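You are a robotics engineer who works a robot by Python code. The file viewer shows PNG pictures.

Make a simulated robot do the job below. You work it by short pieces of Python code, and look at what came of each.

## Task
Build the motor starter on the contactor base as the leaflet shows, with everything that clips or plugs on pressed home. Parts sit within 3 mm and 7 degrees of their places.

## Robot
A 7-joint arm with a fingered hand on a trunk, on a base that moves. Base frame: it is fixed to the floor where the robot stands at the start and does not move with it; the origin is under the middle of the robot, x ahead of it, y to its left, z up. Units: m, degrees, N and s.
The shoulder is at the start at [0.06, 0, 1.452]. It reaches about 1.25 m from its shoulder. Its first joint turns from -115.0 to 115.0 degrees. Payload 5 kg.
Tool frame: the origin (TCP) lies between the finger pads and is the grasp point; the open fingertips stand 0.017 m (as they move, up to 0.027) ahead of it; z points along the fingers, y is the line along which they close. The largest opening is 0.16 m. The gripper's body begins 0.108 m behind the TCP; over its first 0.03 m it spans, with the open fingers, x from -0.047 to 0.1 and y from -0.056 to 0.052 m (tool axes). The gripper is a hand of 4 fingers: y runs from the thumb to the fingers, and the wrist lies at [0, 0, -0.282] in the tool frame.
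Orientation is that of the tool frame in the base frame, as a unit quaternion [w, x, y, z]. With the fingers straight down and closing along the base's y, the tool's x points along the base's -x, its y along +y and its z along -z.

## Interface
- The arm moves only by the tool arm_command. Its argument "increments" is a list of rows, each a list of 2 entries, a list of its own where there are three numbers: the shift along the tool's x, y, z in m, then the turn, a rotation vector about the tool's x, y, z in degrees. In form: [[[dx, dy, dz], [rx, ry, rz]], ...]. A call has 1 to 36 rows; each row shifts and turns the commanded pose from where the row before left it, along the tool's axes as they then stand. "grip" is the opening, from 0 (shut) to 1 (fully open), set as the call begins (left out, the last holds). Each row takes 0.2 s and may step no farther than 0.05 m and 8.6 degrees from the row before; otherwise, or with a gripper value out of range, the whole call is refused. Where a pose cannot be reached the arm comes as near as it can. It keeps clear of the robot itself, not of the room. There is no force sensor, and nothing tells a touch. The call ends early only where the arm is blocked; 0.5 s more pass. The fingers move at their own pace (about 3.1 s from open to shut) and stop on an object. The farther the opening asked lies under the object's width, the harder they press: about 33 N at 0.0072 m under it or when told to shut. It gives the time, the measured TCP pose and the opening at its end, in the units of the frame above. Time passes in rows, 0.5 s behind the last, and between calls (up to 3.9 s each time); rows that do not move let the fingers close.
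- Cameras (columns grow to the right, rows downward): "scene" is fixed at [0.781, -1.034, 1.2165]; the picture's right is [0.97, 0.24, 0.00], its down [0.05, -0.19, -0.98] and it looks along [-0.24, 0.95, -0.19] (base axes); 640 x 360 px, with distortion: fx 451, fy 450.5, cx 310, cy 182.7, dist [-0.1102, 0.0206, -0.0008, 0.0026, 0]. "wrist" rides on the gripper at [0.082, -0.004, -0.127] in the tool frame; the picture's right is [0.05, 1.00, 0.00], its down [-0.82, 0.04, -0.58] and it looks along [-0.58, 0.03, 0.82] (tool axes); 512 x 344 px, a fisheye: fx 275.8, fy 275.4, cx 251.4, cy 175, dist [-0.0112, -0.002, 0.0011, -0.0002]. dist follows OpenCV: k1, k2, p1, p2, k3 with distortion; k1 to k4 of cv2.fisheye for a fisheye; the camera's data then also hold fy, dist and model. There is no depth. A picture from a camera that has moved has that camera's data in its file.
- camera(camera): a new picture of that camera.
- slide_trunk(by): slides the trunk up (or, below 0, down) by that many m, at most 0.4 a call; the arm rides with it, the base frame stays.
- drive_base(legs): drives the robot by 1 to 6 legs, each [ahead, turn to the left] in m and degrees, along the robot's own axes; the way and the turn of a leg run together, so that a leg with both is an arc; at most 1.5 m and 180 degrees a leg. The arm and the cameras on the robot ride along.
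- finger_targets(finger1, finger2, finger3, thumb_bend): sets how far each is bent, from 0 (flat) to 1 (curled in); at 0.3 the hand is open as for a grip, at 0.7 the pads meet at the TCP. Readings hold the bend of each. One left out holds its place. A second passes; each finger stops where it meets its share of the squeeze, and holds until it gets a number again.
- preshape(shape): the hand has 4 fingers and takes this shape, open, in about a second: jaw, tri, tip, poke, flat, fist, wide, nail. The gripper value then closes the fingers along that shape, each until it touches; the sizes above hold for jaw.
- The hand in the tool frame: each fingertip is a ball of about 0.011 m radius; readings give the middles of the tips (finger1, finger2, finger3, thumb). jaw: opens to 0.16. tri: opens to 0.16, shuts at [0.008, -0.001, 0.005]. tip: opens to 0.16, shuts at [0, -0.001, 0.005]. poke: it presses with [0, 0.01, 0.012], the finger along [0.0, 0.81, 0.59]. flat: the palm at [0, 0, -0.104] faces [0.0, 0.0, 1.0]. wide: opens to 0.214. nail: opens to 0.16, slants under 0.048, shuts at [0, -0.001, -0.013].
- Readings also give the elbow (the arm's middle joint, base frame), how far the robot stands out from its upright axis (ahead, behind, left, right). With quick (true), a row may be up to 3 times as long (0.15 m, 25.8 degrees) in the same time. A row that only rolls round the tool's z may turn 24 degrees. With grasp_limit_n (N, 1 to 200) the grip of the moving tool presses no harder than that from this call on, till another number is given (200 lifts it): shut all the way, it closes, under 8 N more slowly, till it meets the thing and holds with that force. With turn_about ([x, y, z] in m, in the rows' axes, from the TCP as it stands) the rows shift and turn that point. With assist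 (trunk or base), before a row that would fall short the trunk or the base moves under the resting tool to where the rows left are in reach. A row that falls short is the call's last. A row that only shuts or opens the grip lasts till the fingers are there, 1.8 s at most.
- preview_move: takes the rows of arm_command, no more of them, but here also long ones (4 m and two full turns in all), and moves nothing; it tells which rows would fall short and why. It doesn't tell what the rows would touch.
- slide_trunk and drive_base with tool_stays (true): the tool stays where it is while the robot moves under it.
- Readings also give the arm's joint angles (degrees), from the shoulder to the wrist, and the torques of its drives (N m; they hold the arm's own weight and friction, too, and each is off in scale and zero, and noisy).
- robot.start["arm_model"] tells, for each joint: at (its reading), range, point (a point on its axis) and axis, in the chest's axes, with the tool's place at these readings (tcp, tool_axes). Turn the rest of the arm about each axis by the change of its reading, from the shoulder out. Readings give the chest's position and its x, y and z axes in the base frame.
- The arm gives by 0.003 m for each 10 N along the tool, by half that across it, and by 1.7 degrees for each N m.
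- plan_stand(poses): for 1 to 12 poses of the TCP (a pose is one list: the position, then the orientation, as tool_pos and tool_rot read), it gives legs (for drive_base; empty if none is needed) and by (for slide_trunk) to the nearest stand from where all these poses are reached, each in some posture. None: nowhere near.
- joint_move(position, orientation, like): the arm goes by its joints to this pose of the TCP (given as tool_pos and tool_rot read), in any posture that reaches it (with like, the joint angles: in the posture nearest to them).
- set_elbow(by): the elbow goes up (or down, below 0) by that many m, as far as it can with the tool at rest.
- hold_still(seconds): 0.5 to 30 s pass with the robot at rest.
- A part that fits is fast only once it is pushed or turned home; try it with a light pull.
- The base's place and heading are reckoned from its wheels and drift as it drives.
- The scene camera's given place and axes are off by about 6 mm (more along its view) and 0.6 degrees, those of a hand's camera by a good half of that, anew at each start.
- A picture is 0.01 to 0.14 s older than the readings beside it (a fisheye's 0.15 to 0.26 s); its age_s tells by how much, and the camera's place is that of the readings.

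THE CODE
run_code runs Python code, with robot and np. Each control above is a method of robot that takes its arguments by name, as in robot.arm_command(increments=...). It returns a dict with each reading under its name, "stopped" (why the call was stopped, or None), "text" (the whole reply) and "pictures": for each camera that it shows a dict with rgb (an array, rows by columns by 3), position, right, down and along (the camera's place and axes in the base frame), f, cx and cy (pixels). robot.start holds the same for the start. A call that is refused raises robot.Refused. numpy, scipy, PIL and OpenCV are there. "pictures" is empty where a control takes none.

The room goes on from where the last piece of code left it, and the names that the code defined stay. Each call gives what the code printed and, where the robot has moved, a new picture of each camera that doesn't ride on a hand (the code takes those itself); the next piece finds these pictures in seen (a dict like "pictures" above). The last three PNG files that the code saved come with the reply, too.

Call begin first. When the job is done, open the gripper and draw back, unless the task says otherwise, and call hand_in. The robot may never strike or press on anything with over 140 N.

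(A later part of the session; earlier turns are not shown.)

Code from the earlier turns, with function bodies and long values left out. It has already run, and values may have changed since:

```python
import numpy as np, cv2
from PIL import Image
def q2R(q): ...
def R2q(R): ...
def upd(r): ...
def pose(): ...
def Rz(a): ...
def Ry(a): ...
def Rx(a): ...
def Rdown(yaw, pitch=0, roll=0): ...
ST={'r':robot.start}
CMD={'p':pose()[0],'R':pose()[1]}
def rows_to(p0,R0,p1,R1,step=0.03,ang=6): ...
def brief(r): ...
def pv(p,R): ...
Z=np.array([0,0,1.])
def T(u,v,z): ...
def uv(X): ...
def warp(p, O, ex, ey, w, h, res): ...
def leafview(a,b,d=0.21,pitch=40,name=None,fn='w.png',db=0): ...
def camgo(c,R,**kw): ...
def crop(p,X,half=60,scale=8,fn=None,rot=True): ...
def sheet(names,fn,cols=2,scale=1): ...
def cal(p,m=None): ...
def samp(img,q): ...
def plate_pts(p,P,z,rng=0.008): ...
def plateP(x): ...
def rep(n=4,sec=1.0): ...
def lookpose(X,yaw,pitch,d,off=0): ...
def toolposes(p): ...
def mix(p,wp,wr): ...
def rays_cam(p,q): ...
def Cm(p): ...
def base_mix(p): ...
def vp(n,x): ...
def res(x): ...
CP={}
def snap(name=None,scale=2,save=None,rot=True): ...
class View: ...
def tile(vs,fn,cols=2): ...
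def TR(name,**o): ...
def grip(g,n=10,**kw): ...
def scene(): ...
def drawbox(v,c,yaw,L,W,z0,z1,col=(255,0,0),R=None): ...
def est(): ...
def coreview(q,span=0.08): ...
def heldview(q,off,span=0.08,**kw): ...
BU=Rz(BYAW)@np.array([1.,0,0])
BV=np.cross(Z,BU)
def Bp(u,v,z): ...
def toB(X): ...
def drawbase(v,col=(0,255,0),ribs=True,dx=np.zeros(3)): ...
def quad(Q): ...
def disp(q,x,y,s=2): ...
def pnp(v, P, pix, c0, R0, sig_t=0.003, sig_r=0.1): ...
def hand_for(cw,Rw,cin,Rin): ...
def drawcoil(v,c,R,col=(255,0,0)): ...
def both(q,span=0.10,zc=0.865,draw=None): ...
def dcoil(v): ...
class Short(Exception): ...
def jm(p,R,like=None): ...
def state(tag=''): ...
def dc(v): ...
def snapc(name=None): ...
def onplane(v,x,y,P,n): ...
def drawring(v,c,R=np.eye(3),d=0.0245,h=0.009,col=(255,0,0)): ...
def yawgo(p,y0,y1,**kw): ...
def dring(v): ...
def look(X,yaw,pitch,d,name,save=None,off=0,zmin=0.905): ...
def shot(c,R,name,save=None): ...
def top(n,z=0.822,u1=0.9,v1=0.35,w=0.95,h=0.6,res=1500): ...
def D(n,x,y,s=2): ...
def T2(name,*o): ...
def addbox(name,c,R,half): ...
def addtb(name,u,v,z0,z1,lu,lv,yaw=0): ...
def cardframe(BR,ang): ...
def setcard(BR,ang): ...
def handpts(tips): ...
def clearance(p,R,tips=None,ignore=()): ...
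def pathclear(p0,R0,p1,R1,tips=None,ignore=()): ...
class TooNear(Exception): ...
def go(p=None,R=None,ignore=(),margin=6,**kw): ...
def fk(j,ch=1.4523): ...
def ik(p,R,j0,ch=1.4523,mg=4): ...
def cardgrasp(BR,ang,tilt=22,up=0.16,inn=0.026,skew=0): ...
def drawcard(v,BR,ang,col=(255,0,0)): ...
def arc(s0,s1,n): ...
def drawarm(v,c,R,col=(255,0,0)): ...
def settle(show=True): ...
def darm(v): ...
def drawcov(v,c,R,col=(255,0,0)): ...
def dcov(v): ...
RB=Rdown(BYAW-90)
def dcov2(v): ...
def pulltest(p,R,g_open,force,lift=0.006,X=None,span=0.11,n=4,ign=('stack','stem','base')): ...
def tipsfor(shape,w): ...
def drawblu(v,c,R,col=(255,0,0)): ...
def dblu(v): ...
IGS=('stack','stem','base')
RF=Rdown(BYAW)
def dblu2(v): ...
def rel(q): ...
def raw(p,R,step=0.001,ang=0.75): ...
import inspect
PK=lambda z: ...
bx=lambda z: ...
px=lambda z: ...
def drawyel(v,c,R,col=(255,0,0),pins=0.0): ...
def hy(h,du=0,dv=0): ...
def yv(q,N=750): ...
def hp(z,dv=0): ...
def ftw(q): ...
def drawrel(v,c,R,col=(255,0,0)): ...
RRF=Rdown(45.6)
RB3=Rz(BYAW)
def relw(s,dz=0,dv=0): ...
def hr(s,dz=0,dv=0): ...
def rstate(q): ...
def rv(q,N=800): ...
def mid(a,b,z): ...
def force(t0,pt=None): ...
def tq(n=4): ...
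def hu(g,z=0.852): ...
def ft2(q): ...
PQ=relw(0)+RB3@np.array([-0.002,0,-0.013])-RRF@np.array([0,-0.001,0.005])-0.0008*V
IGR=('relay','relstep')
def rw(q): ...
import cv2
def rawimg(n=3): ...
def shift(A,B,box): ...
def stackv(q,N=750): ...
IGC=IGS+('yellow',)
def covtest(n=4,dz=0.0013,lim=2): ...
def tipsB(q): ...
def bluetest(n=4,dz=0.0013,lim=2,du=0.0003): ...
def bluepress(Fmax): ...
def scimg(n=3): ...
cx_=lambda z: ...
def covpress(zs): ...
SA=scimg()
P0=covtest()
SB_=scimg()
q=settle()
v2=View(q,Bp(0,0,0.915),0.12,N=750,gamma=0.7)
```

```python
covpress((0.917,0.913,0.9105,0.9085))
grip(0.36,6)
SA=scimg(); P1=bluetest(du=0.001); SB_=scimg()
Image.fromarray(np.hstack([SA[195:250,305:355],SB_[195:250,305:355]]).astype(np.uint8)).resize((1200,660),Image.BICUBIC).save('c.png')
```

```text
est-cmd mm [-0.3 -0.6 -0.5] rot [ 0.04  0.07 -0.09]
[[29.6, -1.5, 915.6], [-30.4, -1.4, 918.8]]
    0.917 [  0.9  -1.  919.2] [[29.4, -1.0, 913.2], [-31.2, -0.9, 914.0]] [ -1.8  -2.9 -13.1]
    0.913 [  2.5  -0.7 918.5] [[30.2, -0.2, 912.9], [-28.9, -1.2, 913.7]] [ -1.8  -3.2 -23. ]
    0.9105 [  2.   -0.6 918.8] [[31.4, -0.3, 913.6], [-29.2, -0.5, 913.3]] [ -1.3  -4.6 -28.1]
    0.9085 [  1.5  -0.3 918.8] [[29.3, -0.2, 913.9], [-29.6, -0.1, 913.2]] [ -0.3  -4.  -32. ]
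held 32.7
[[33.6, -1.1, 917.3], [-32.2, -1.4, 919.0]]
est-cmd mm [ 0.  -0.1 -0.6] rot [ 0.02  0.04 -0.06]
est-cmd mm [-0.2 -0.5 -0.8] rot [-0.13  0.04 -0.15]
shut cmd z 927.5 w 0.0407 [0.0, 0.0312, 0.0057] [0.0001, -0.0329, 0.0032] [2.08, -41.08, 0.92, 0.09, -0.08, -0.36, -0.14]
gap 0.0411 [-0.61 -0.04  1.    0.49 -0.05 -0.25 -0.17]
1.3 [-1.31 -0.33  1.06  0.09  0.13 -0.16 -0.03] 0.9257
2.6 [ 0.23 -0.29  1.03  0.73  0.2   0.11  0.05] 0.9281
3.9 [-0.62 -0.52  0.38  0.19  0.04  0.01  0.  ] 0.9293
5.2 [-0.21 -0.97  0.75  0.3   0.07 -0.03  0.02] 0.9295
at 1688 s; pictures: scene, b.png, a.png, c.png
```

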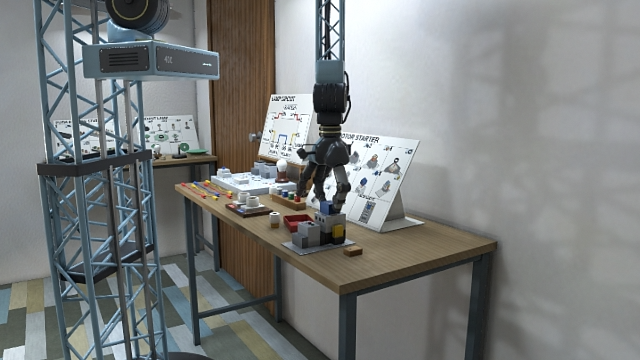

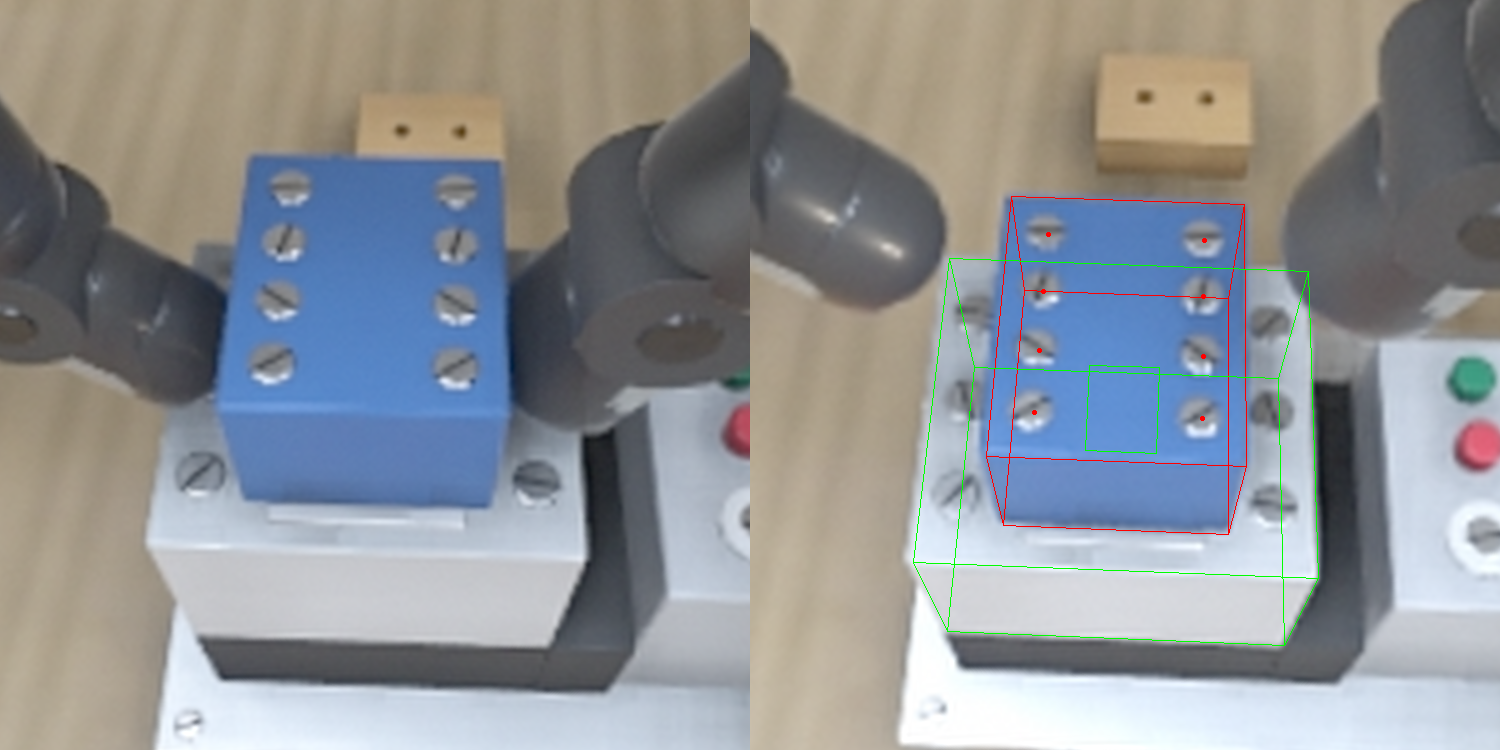

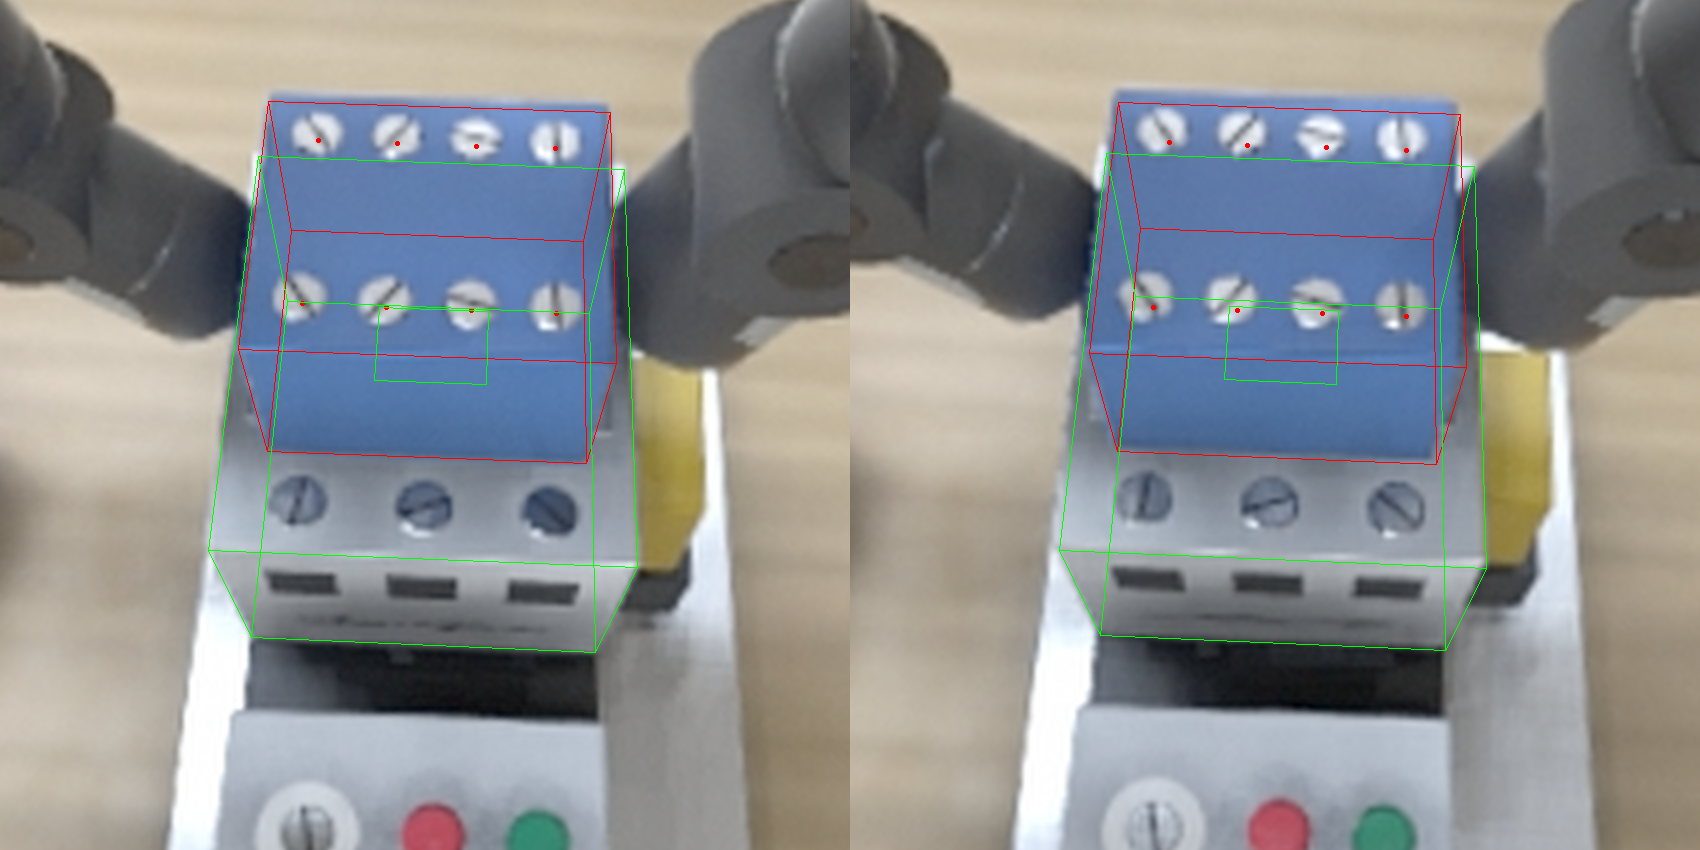

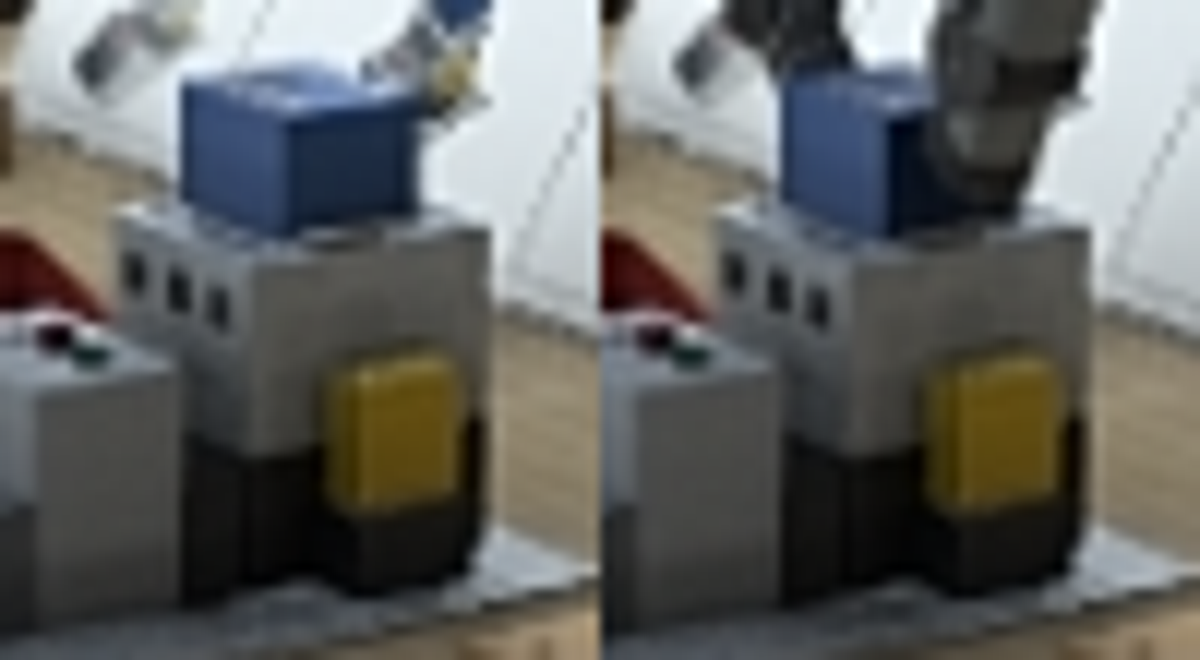

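```python
g_=lambda S: cv2.cvtColor(S,cv2.COLOR_RGB2GRAY)
def scsh(A,B): 
    return {k:shift(g_(A),g_(B),b).tolist() for k,b in {'blue top-left':(317,199,328,210),'cover front':(313,212,326,226)}.items()}
print(scsh(SA,SB_))
grip(0.36,10,grasp_limit_n=2); go(P1+0.03*Z,RF,step=0.006,quiet=True,ignore=IGC)
SA2=scimg(); P1=bluetest(du=0.001,n=4,dz=0.0014); SB2=scimg(); print(scsh(SA2,SB2),scsh(SA,SB2))
Image.fromarray(np.hstack([SA2[195:250,305:355],SB2[195:250,305:355]]).astype(np.uint8)).resize((1200,660),Image.BICUBIC).save('c.png')
```

```text
{'blue top-left': [0.38999998569488525, 2.890000104904175], 'cover front': [0.07000000029802322, 0.20999999344348907]}
est-cmd mm [ 0.3 -0.7 -0.3] rot [-0.02  0.   -0.15]
shut cmd z 927.5 w 0.0397 [-0.0005, 0.0315, 0.0062] [-0.0008, -0.034, 0.0048] [1.41, -40.69, 0.49, -0.36, -0.37, 0.09, -0.03]
gap 0.0425 [-0.11  0.51 -0.42 -0.27  0.11 -0.17 -0.03]
1.4 [-0.59  0.33 -0.33  1.45 -0.02 -0.06 -0.05] 0.9268
2.8 [-1.15 -0.86  1.29 -0.54  0.15 -0.7  -0.08] 0.9282
4.2 [-0.73  0.43  0.15 -0.42  0.29  0.07 -0.09] 0.9312
5.6 [-0.91  0.21  0.02 -0.51  0.11  0.14  0.02] 0.9309
{'blue top-left': [0.41999998688697815, 2.2799999713897705], 'cover front': [-0.029999999329447746, 0.09000000357627869]} {'blue top-left': [0.5400000214576721, 2.140000104904175], 'cover front': [0.019999999552965164, 0.20000000298023224]}
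at 1715 s; pictures: scene, a.png, c.png
```

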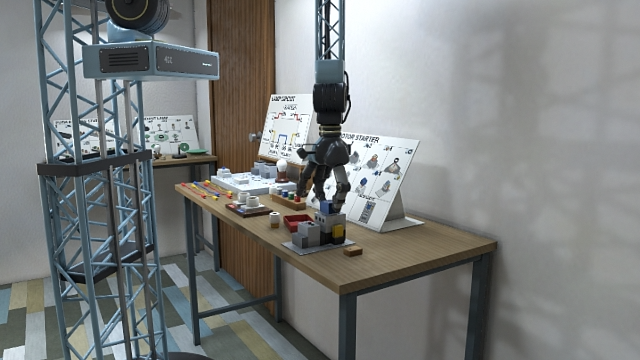

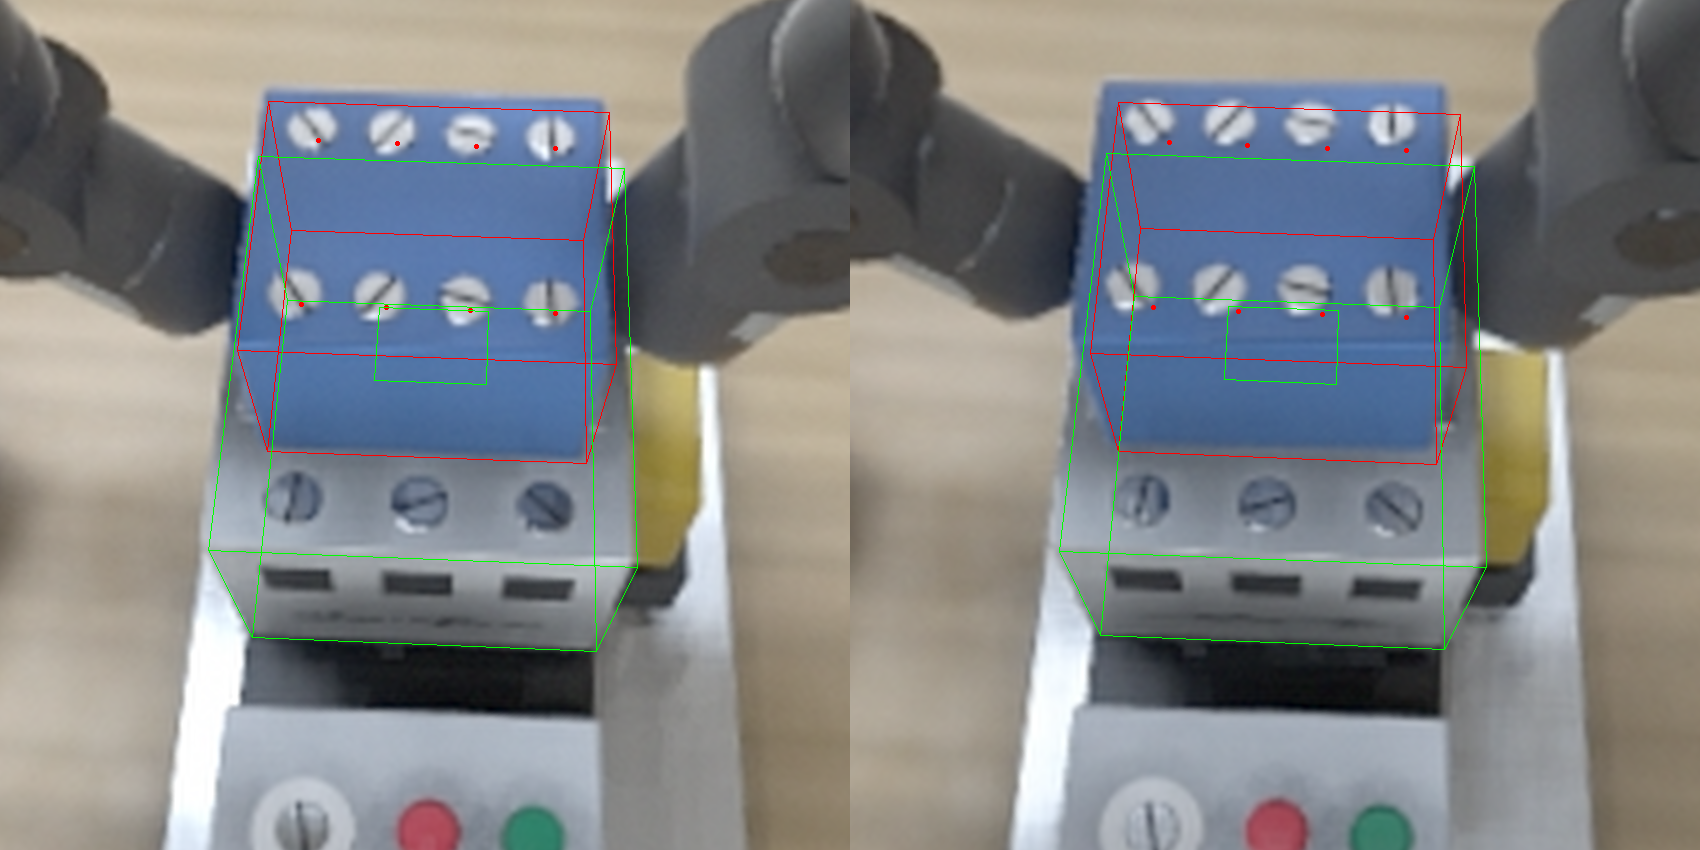

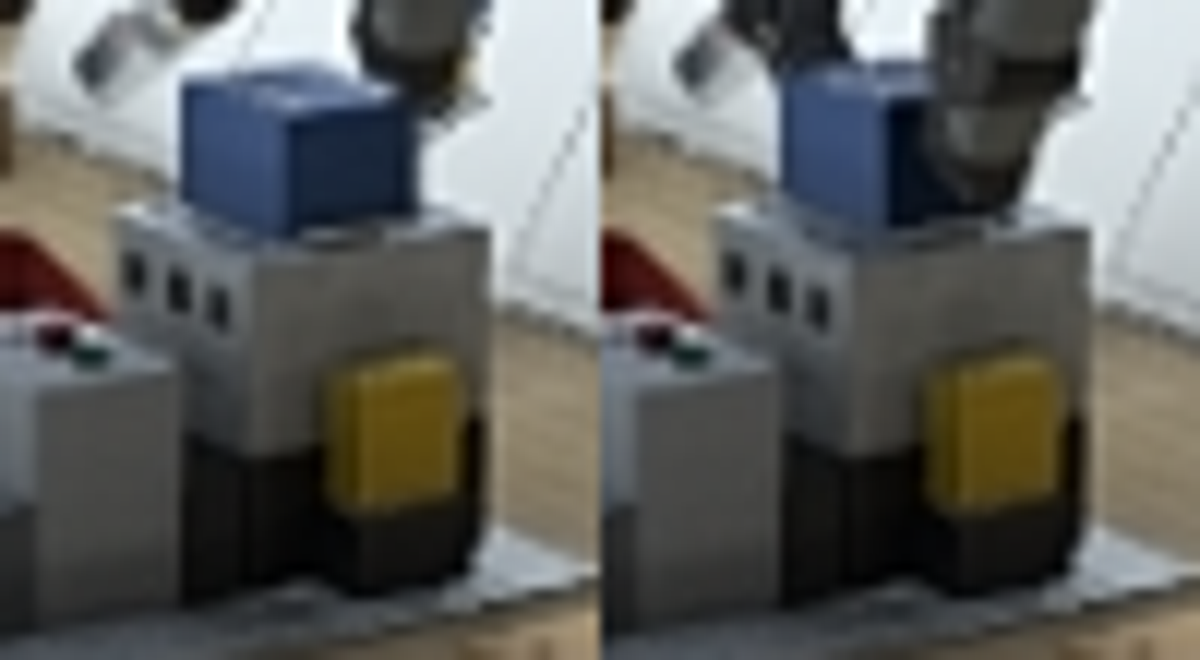

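```python
q=raw(P1+0.002*Z-0.0008*BV,RF,step=0.0007); q=raw(P1-0.0005*Z-0.0008*BV,RF,step=0.0007); state(); grip(0.36,10,grasp_limit_n=2)
go(px(0.965),RF,step=0.008,quiet=True,ignore=IGS); q=settle(); v1=stackv(q)
def bluepress2(Fmax):
    pz=lambda z: Bp(0.0012,0.0003,z)
    grip(0.06,12,grasp_limit_n=200); go(pz(0.957),RF,step=0.004,quiet=True,ignore=IGS); go(pz(0.9535),RF,step=0.001,quiet=True,ignore=IGS); t0=tq(8); z=0.9515
    while z>0.94:
        upd(robot.arm_command(increments=rows_to(CMD['p'],CMD['R'],pz(z),RF,0.0005,0.5))); CMD['p']=pz(z); F=(tq(4)-t0)[1]/0.47; print('   ',round(z*1000,1),ST['r']['tool_pos'][2],round(F,1))
        if F>Fmax-1.2: break
        z-=0.0008
    raw(pz(0.954),RF,step=0.0005); go(pz(0.965),RF,step=0.004,quiet=True,ignore=IGS); grip(0.36,10)
bluepress2(9); q=settle(); tile([v1,stackv(q)],'b.png',2)
SA=scimg(); P1=bluetest(du=0.001,n=3,dz=0.0015,lim=1); SB_=scimg(); print(scsh(SA,SB_))
Image.fromarray(np.hstack([SA[195:250,305:355],SB_[195:250,305:355]]).astype(np.uint8)).resize((1200,660),Image.BICUBIC).save('c.png')
```

```text
cmd z 927.0 w 0.04 [-0.0005, 0.0308, 0.0063] [-0.0002, -0.0315, 0.0039] [0.5, -38.94, -0.32, -0.64, -0.19, -0.61, -0.14]
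est-cmd mm [-0.9 -0.3  0.3] rot [-0.11  0.06 -0.14]
    951.5 0.9505 0.3
    950.7 0.9507 4.4
    949.9 0.9505 4.8
    949.1 0.9502 7.3
    948.3 0.9503 6.6
    947.5 0.9499 9.6
est-cmd mm [-0.4 -0.5 -0.6] rot [-0.1   0.02 -0.17]
est-cmd mm [-0.2 -0.4  0.2] rot [-0.05  0.01 -0.18]
shut cmd z 927.5 w 0.041 [-0.0002, 0.0318, 0.0059] [0.0, -0.0338, 0.0034] [1.66, -41.25, -0.09, 1.03, -0.18, 0.12, 0.0]
gap 0.0426 [-0.14 -0.61 -0.21  0.98 -0.11 -0.27 -0.08]
1.5 [ 0.06 -1.31  0.45  0.38 -0.08 -0.34 -0.09] 0.9272
3.0 [ 0.5   0.    0.33  0.98 -0.03 -0.12  0.06] 0.9287
4.5 [ 0.69 -0.61  1.32  0.87  0.07 -0.24  0.  ] 0.9303
{'blue top-left': [0.4099999964237213, 2.940000057220459], 'cover front': [0.029999999329447746, 0.07000000029802322]}
at 1779 s; pictures: scene, b.png, a.png, c.png
```

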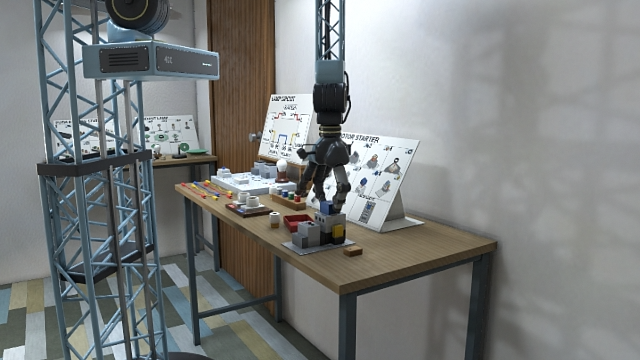

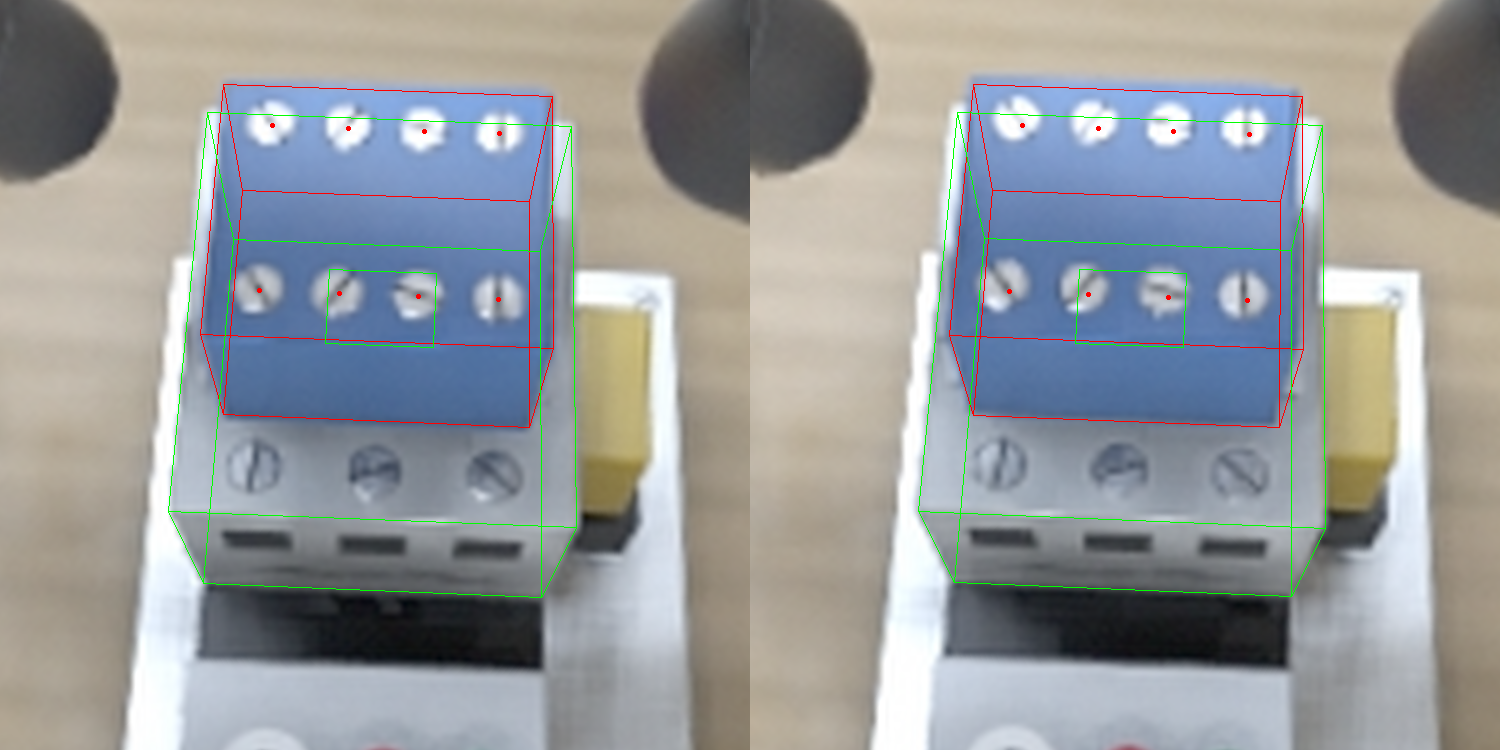

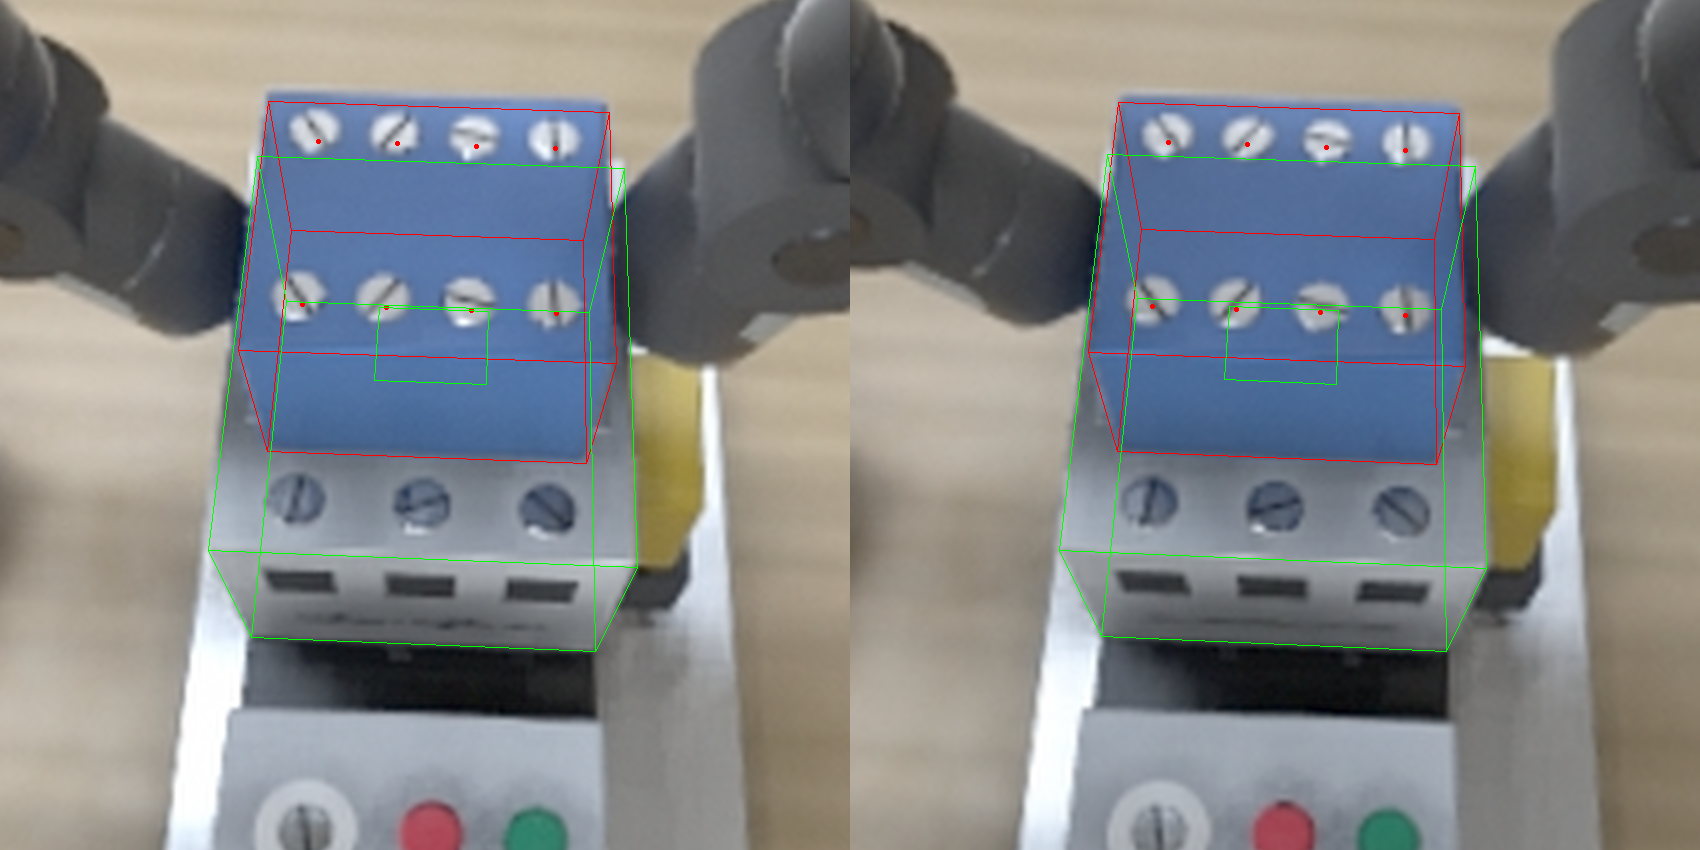

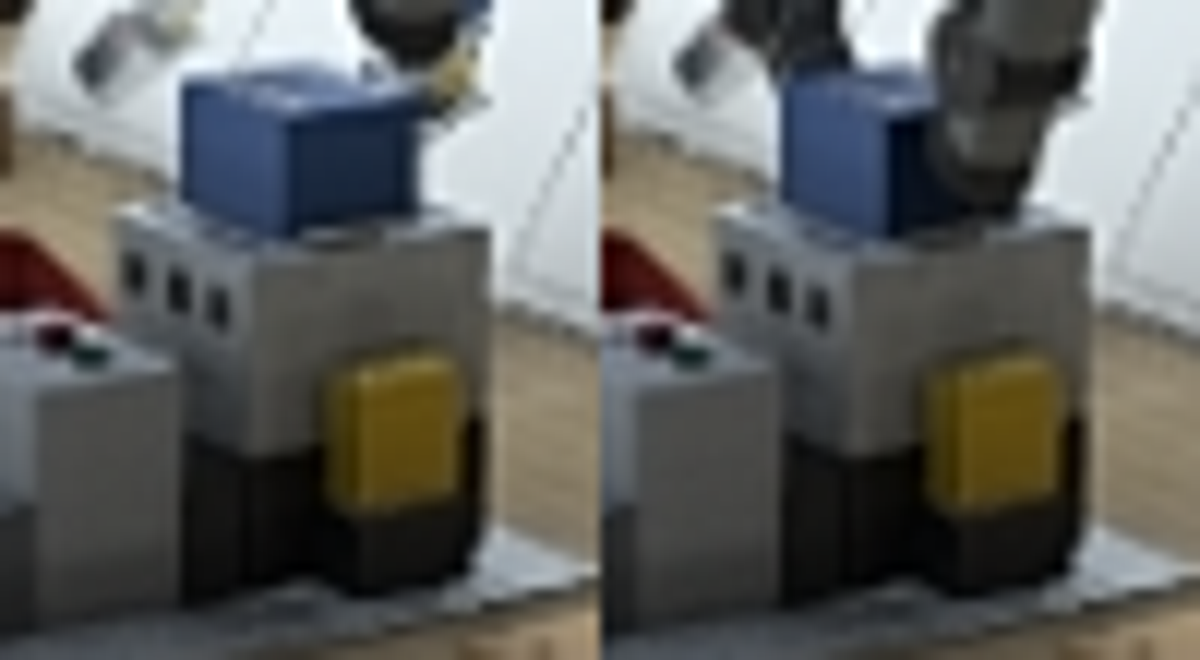

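```python
grip(0.47,12,grasp_limit_n=1); upd(robot.hold_still(seconds=1)); state('open'); go(P1+0.015*Z,RF,step=0.005,quiet=True,ignore=IGC)
SA=scimg(); P0=covtest(n=3,dz=0.0015); SB_=scimg(); print(scsh(SA,SB_))
Image.fromarray(np.hstack([SA[195:250,305:355],SB_[195:250,305:355]]).astype(np.uint8)).resize((1200,660),Image.BICUBIC).save('c.png')
```

```text
open cmd z 932.0 w 0.0745 [0.0, 0.0473, 0.0067] [0.0006, -0.0501, 0.004] [1.97, -40.71, 0.59, -1.54, -0.35, -0.15, -0.3]
est-cmd mm [-1.1 -0.9 -0.2] rot [-0.06 -0.   -0.19]
shut cmd z 898.5 w 0.0542 [-0.0005, 0.0381, 0.0053] [-0.0006, -0.0401, 0.0034] [1.48, -41.99, -1.37, 0.6, -0.5, 0.07, -0.03]
gap 0.0552 [-0.95  0.13 -0.1   0.55  0.1  -0.08 -0.16]
1.5 [-1.89 -1.58  0.66  0.02 -0.06 -0.32  0.07] 0.8981
3.0 [-1.12 -0.88  0.28 -0.26  0.03 -0.31  0.12] 0.8995
4.5 [ 0.14 -0.42 -0.23  0.25 -0.15 -0.05 -0.05] 0.9009
{'blue top-left': [-4.25, 0.4000000059604645], 'cover front': [0.019999999552965164, 0.10000000149011612]}
at 1806 s; pictures: scene, a.png, c.png
```

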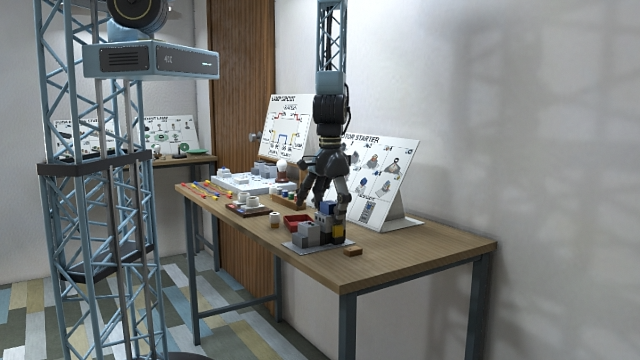

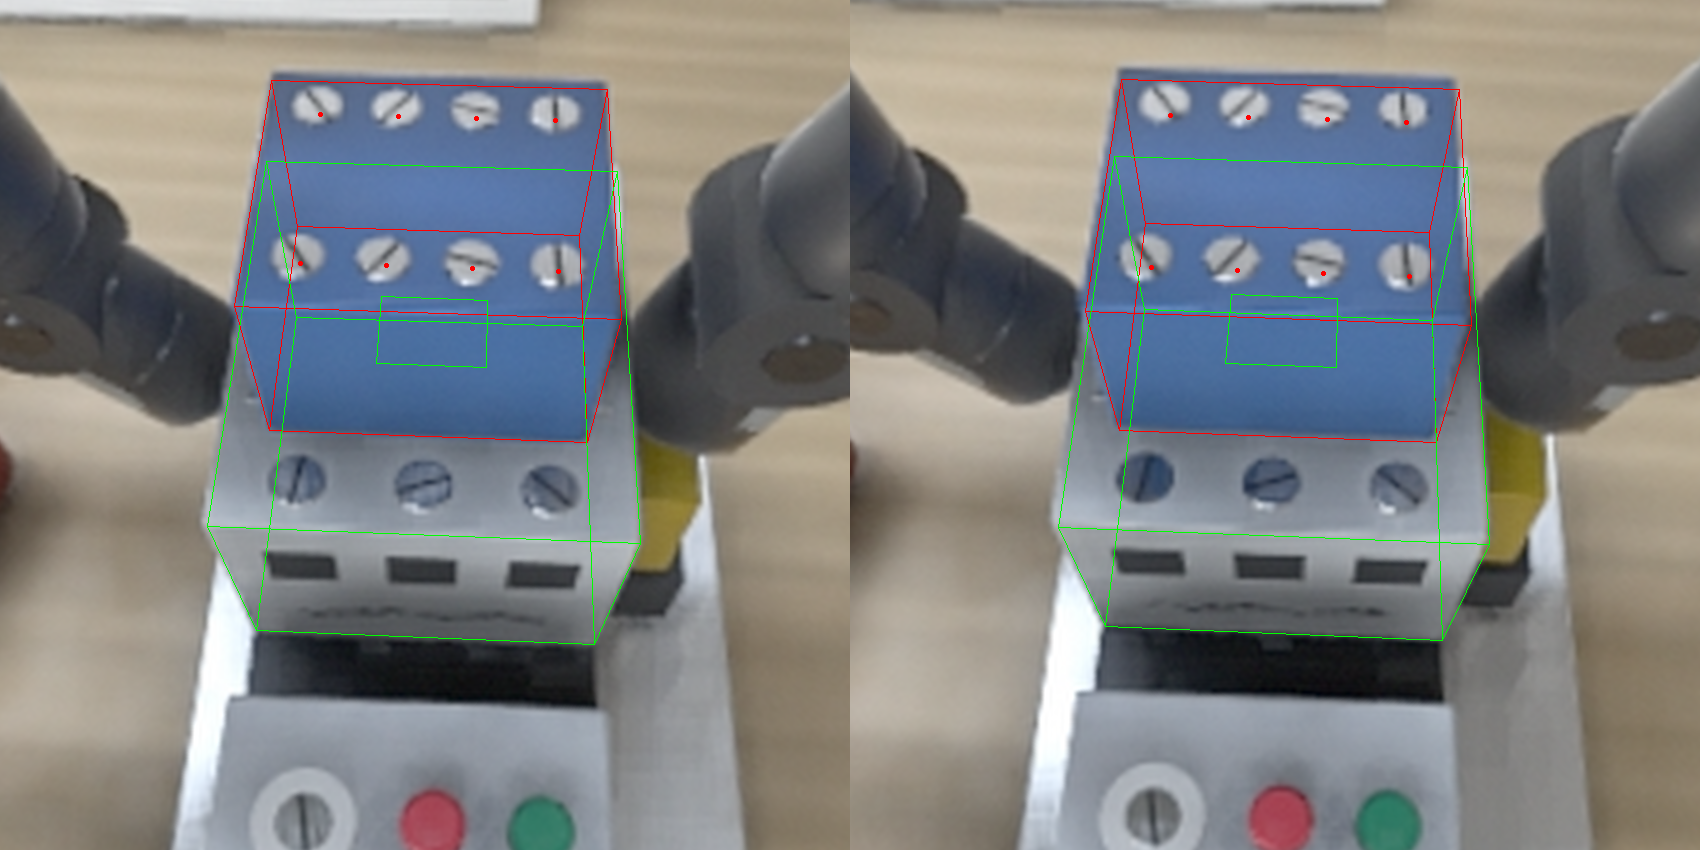

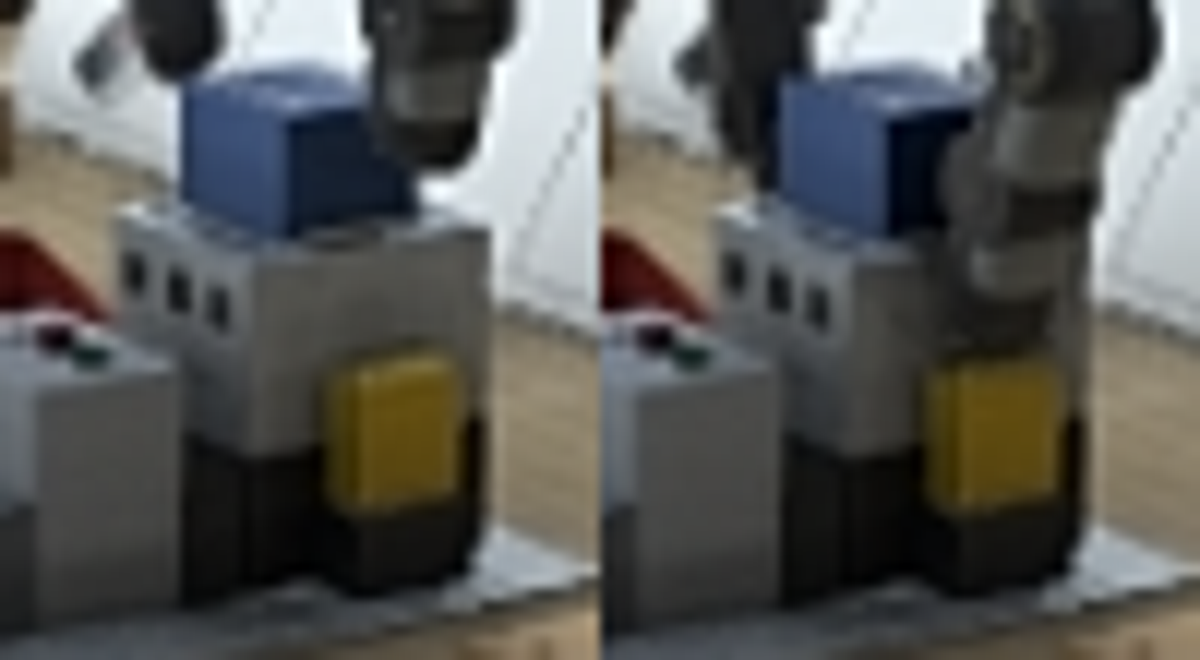

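```python
grip(0.48,12,grasp_limit_n=2); upd(robot.hold_still(seconds=1)); state('open'); go(P0+0.075*Z,RF,step=0.008,quiet=True,ignore=IGC)
go(np.r_[PQ[:2],0.975],RRF,quiet=True,ignore=()); go(PQ,RRF,step=0.012,quiet=True,ignore=IGR); q=settle(); t0=tq(6)
grip(0,10,grasp_limit_n=1); upd(robot.hold_still(seconds=6)); state('shut'); f=ST['r']['fingertips']; print('gap',round(f[1][1]-f[3][1]-0.023,4),np.round(tq(4)-t0,2)); q1=snap()
ims=[rw(q1)]
for i in range(3):
    p=CMD['p']-0.0016*BU; upd(robot.arm_command(increments=rows_to(CMD['p'],CMD['R'],p,RF,0.0008,0.5))); CMD['p']=p
    t1=tq(4); sv=ST['r']['joint torques']; ST['r']['joint torques']=t1; print(np.round(t1-t0,2),force(t0)); ST['r']['joint torques']=sv
q=snap(); ims.append(rw(q)); 
grip(0.48,12); upd(robot.hold_still(seconds=1)); t1=tq(4); sv=ST['r']['joint torques']; ST['r']['joint torques']=t1; print('open',np.round(t1-t0,2),force(t0)); ST['r']['joint torques']=sv
q=snap(); v=rw(q); drawrel(v,relw(0),RB3); ims.append(v); tile(ims,'a.png',3)
```

```text
open cmd z 903.0 w 0.0767 [-0.0002, 0.0482, 0.0075] [0.0004, -0.0507, 0.0047] [1.91, -41.89, -1.39, -0.43, -0.3, -0.28, -0.06]
est-cmd mm [-0.6  0.4 -0.5] rot [-0.08 -0.01 -0.19]
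shut cmd z 871.8 w 0.0512 [0.0, 0.0341, 0.007] [-0.0007, -0.0395, 0.0042] [2.27, -38.56, -4.98, 2.84, -0.39, 0.15, -0.29]
gap 0.0506 [ 0.51 -0.26 -0.53 -0.7   0.07  0.1   0.03]
[ 1.14  1.1  -0.78  0.93  0.01  0.46 -0.06] [-1.6 -0.9 -0.8]
[-0.07  0.53 -1.54  0.97 -0.01  0.52 -0.06] [-1.7 -0.8  1.2]
[ 0.54  1.29 -1.09  0.81  0.01  0.55  0.01] [-1.7 -1.  -1. ]
open [-0.48  0.62  0.18 -0.15  0.04  0.   -0.05] [ 0.1 -0.  -1.6]
at 1846 s; pictures: scene, a.png
```

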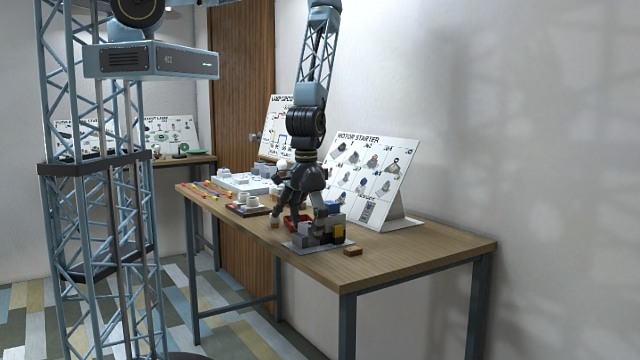

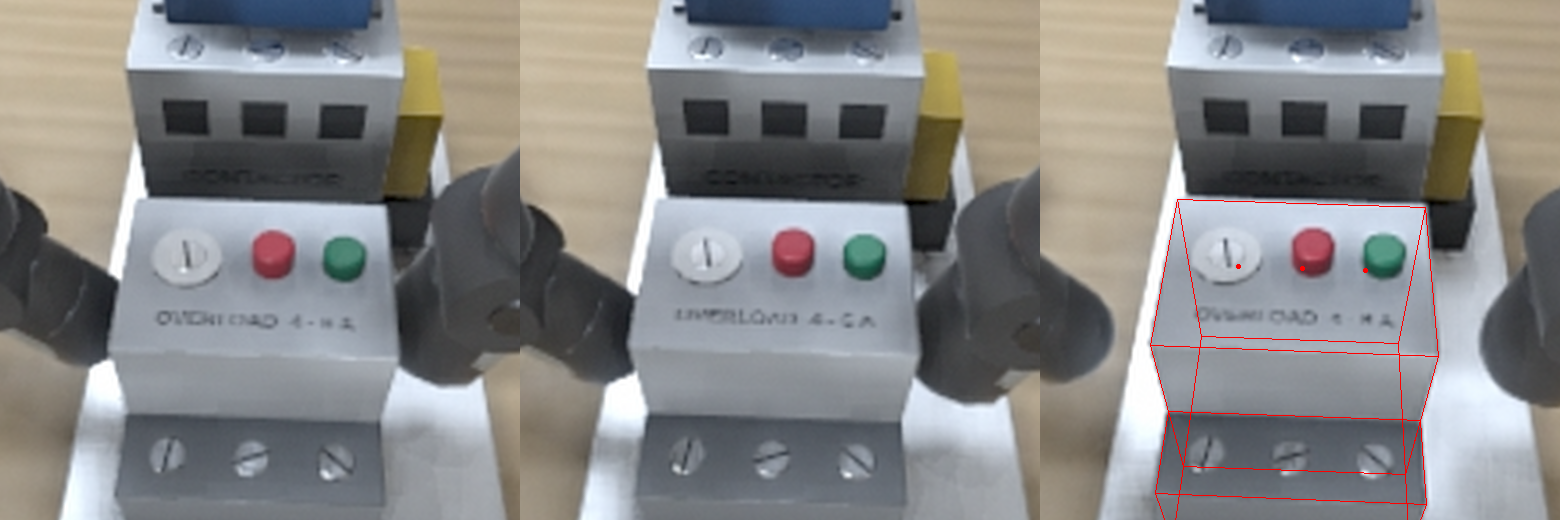

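```python
go(CMD['p']+0.13*Z,RRF,step=0.012,quiet=True,ignore=IGR); grip(1.0,10,grasp_limit_n=200)
go(T(0.42,-0.20,1.08),Rdown(46,0),quiet=True)
LX=T(0.69,-0.13,0.95)
tp,R=lookpose(LX,46,20,0.33); print(np.round(uv(tp),3),pathclear(CMD['p'],CMD['R'],tp,R)); pv(tp,R)
print(sorted(CP.keys()))
```

```text
[ 0.539 -0.126  1.047] [(114.4, 'stem'), (140.0, 'stack'), (165.5, 'brace'), (167.0, 'card')]
every row is in reach
fingertips at the last pose, as now bent (base frame): [[0.353, 0.363, 1.047], [0.401, 0.365, 1.038], [0.391, 0.404, 1.068], [0.533, 0.237, 1.04]]
['L1', 'L2', 'L3', 'L4', 'a1', 'a2', 'b1', 'b2', 'b3', 'bl_park', 'bl_pk2', 'bl_up', 'c0', 'c1', 'c2', 'c3', 'c4', 'c5', 'c6', 'c7', 'c8', 'cv1', 'cv2', 'e0', 'g1', 'g2', 'g3', 'g4', 'g5', 'g6', 'g7', 'h1', 'h2', 'h3', 'h4', 'h5', 'h6', 'hnail', 'htip', 'k0', 'k1', 'k2', 'k3', 'k4', 'k5', 'k6', 'k7', 'lift2', 'lv0', 'lv1', 'lv2', 'o0', 'o1', 'o2', 'o3', 'ov2', 'ov2b', 'ov3', 'ov3b', 'ov4', 'p0', 'p1', 'p2', 'p3', 'r0', 'r1', 'r2', 'r3', 'r4', 'rl0', 'rtop', 's2a', 's2b', 's3a', 's3b', 's3c', 's3d', 's4a', 's4b', 's4c', 's5a', 's5b', 's5c', 's5d', 's6a', 's6b', 'sk0', 'u0', 'u1', 'u2', 'u5', 'u6', 'v0', 'v1', 'v2', 'v3', 'y0', 'y1', 'y2', 'y3']
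at 1855 s; pictures: scene
```

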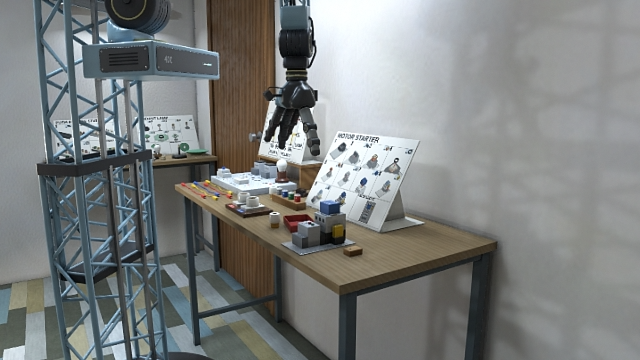

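```python
go(tp,R,quiet=True); upd(robot.hold_still(seconds=0.5)); snap('fin_leaf',save='c.png')
for k in ('ov2','ov3'):
    c=CP[k]; print(k,np.round(uv(c['cp']),3),np.round(uv(c['cR'][:,2]),2),np.round(uv(c['cR'][:,0]),2), pathclear(CMD['p'],CMD['R'],c['cp'],c['cR']))
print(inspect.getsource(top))
```

```text
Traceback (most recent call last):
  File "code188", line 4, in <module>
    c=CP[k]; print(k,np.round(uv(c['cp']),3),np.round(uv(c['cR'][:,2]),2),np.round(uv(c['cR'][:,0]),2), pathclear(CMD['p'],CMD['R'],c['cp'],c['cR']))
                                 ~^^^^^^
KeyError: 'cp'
at 1858 s; pictures: scene, c.png
```

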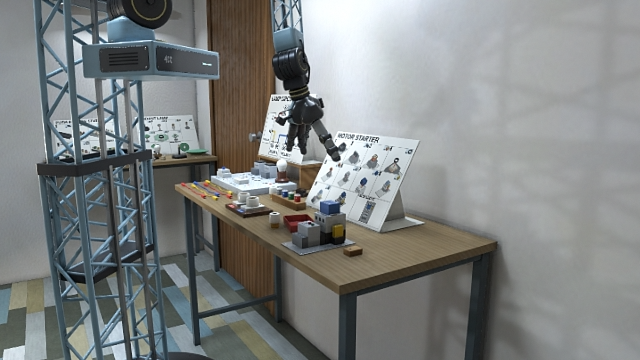

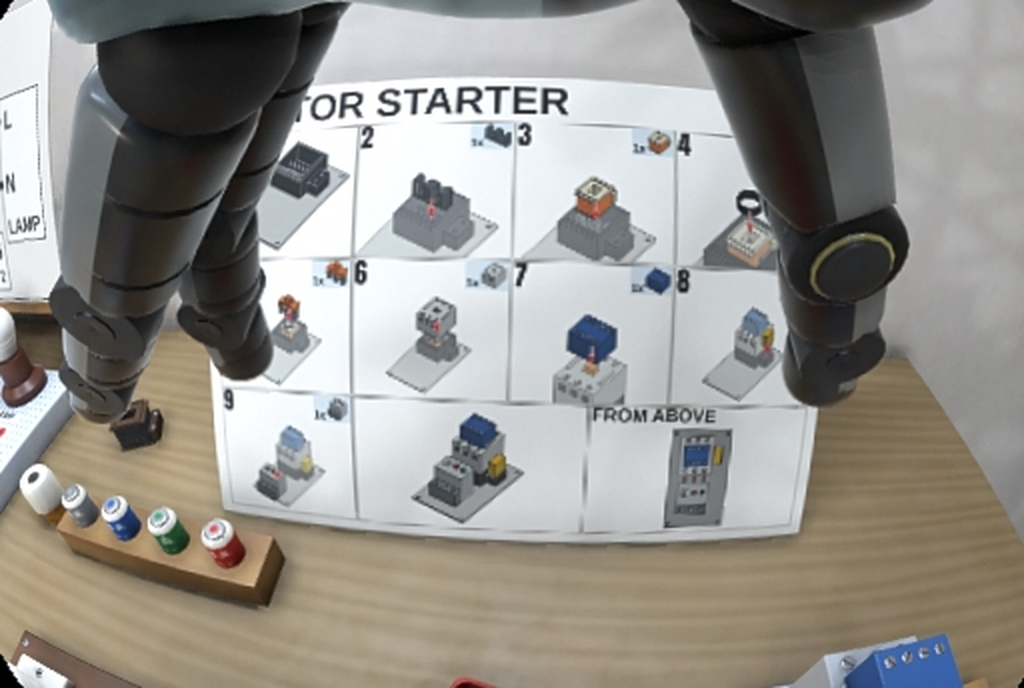

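```python
LY=T(0.652,-0.245,0.875)
tp,R=lookpose(LY,46,20,0.24); print(np.round(uv(tp),3),pathclear(CMD['p'],CMD['R'],tp,R))
try:
    go(tp,R,quiet=True,margin=25)
except Exception as e:
    print('skip',e); tp,R=lookpose(LY,46,10,0.29); print(np.round(uv(tp),3)); go(tp,R,quiet=True,margin=25)
upd(robot.hold_still(seconds=0.5)); q=snap('fin_leaf2'); va=View(q,LY,0.15,N=800,gamma=1.1); vb=View(q,T(0.652,-0.10,0.875),0.15,N=800,gamma=1.1)
go(T(0.52,-0.28,1.03),Rdown(46,0),quiet=True); go(T(0.47,-0.298,1.0),Rdown(45.6,-8),quiet=True); upd(robot.hold_still(seconds=0.5)); q=snap('fin_top'); vc=View(q,T(0.425,-0.30,0.86),0.19,N=800,gamma=0.8)
tile([va,vc],'a.png',2); tile([vb],'b.png',1)
```

```text
[ 0.575 -0.241  0.92 ] [(65.1, 'stack'), (66.4, 'stem'), (70.7, 'tray'), (71.5, 'card')]
at 1865 s; pictures: scene, a.png, b.png
```

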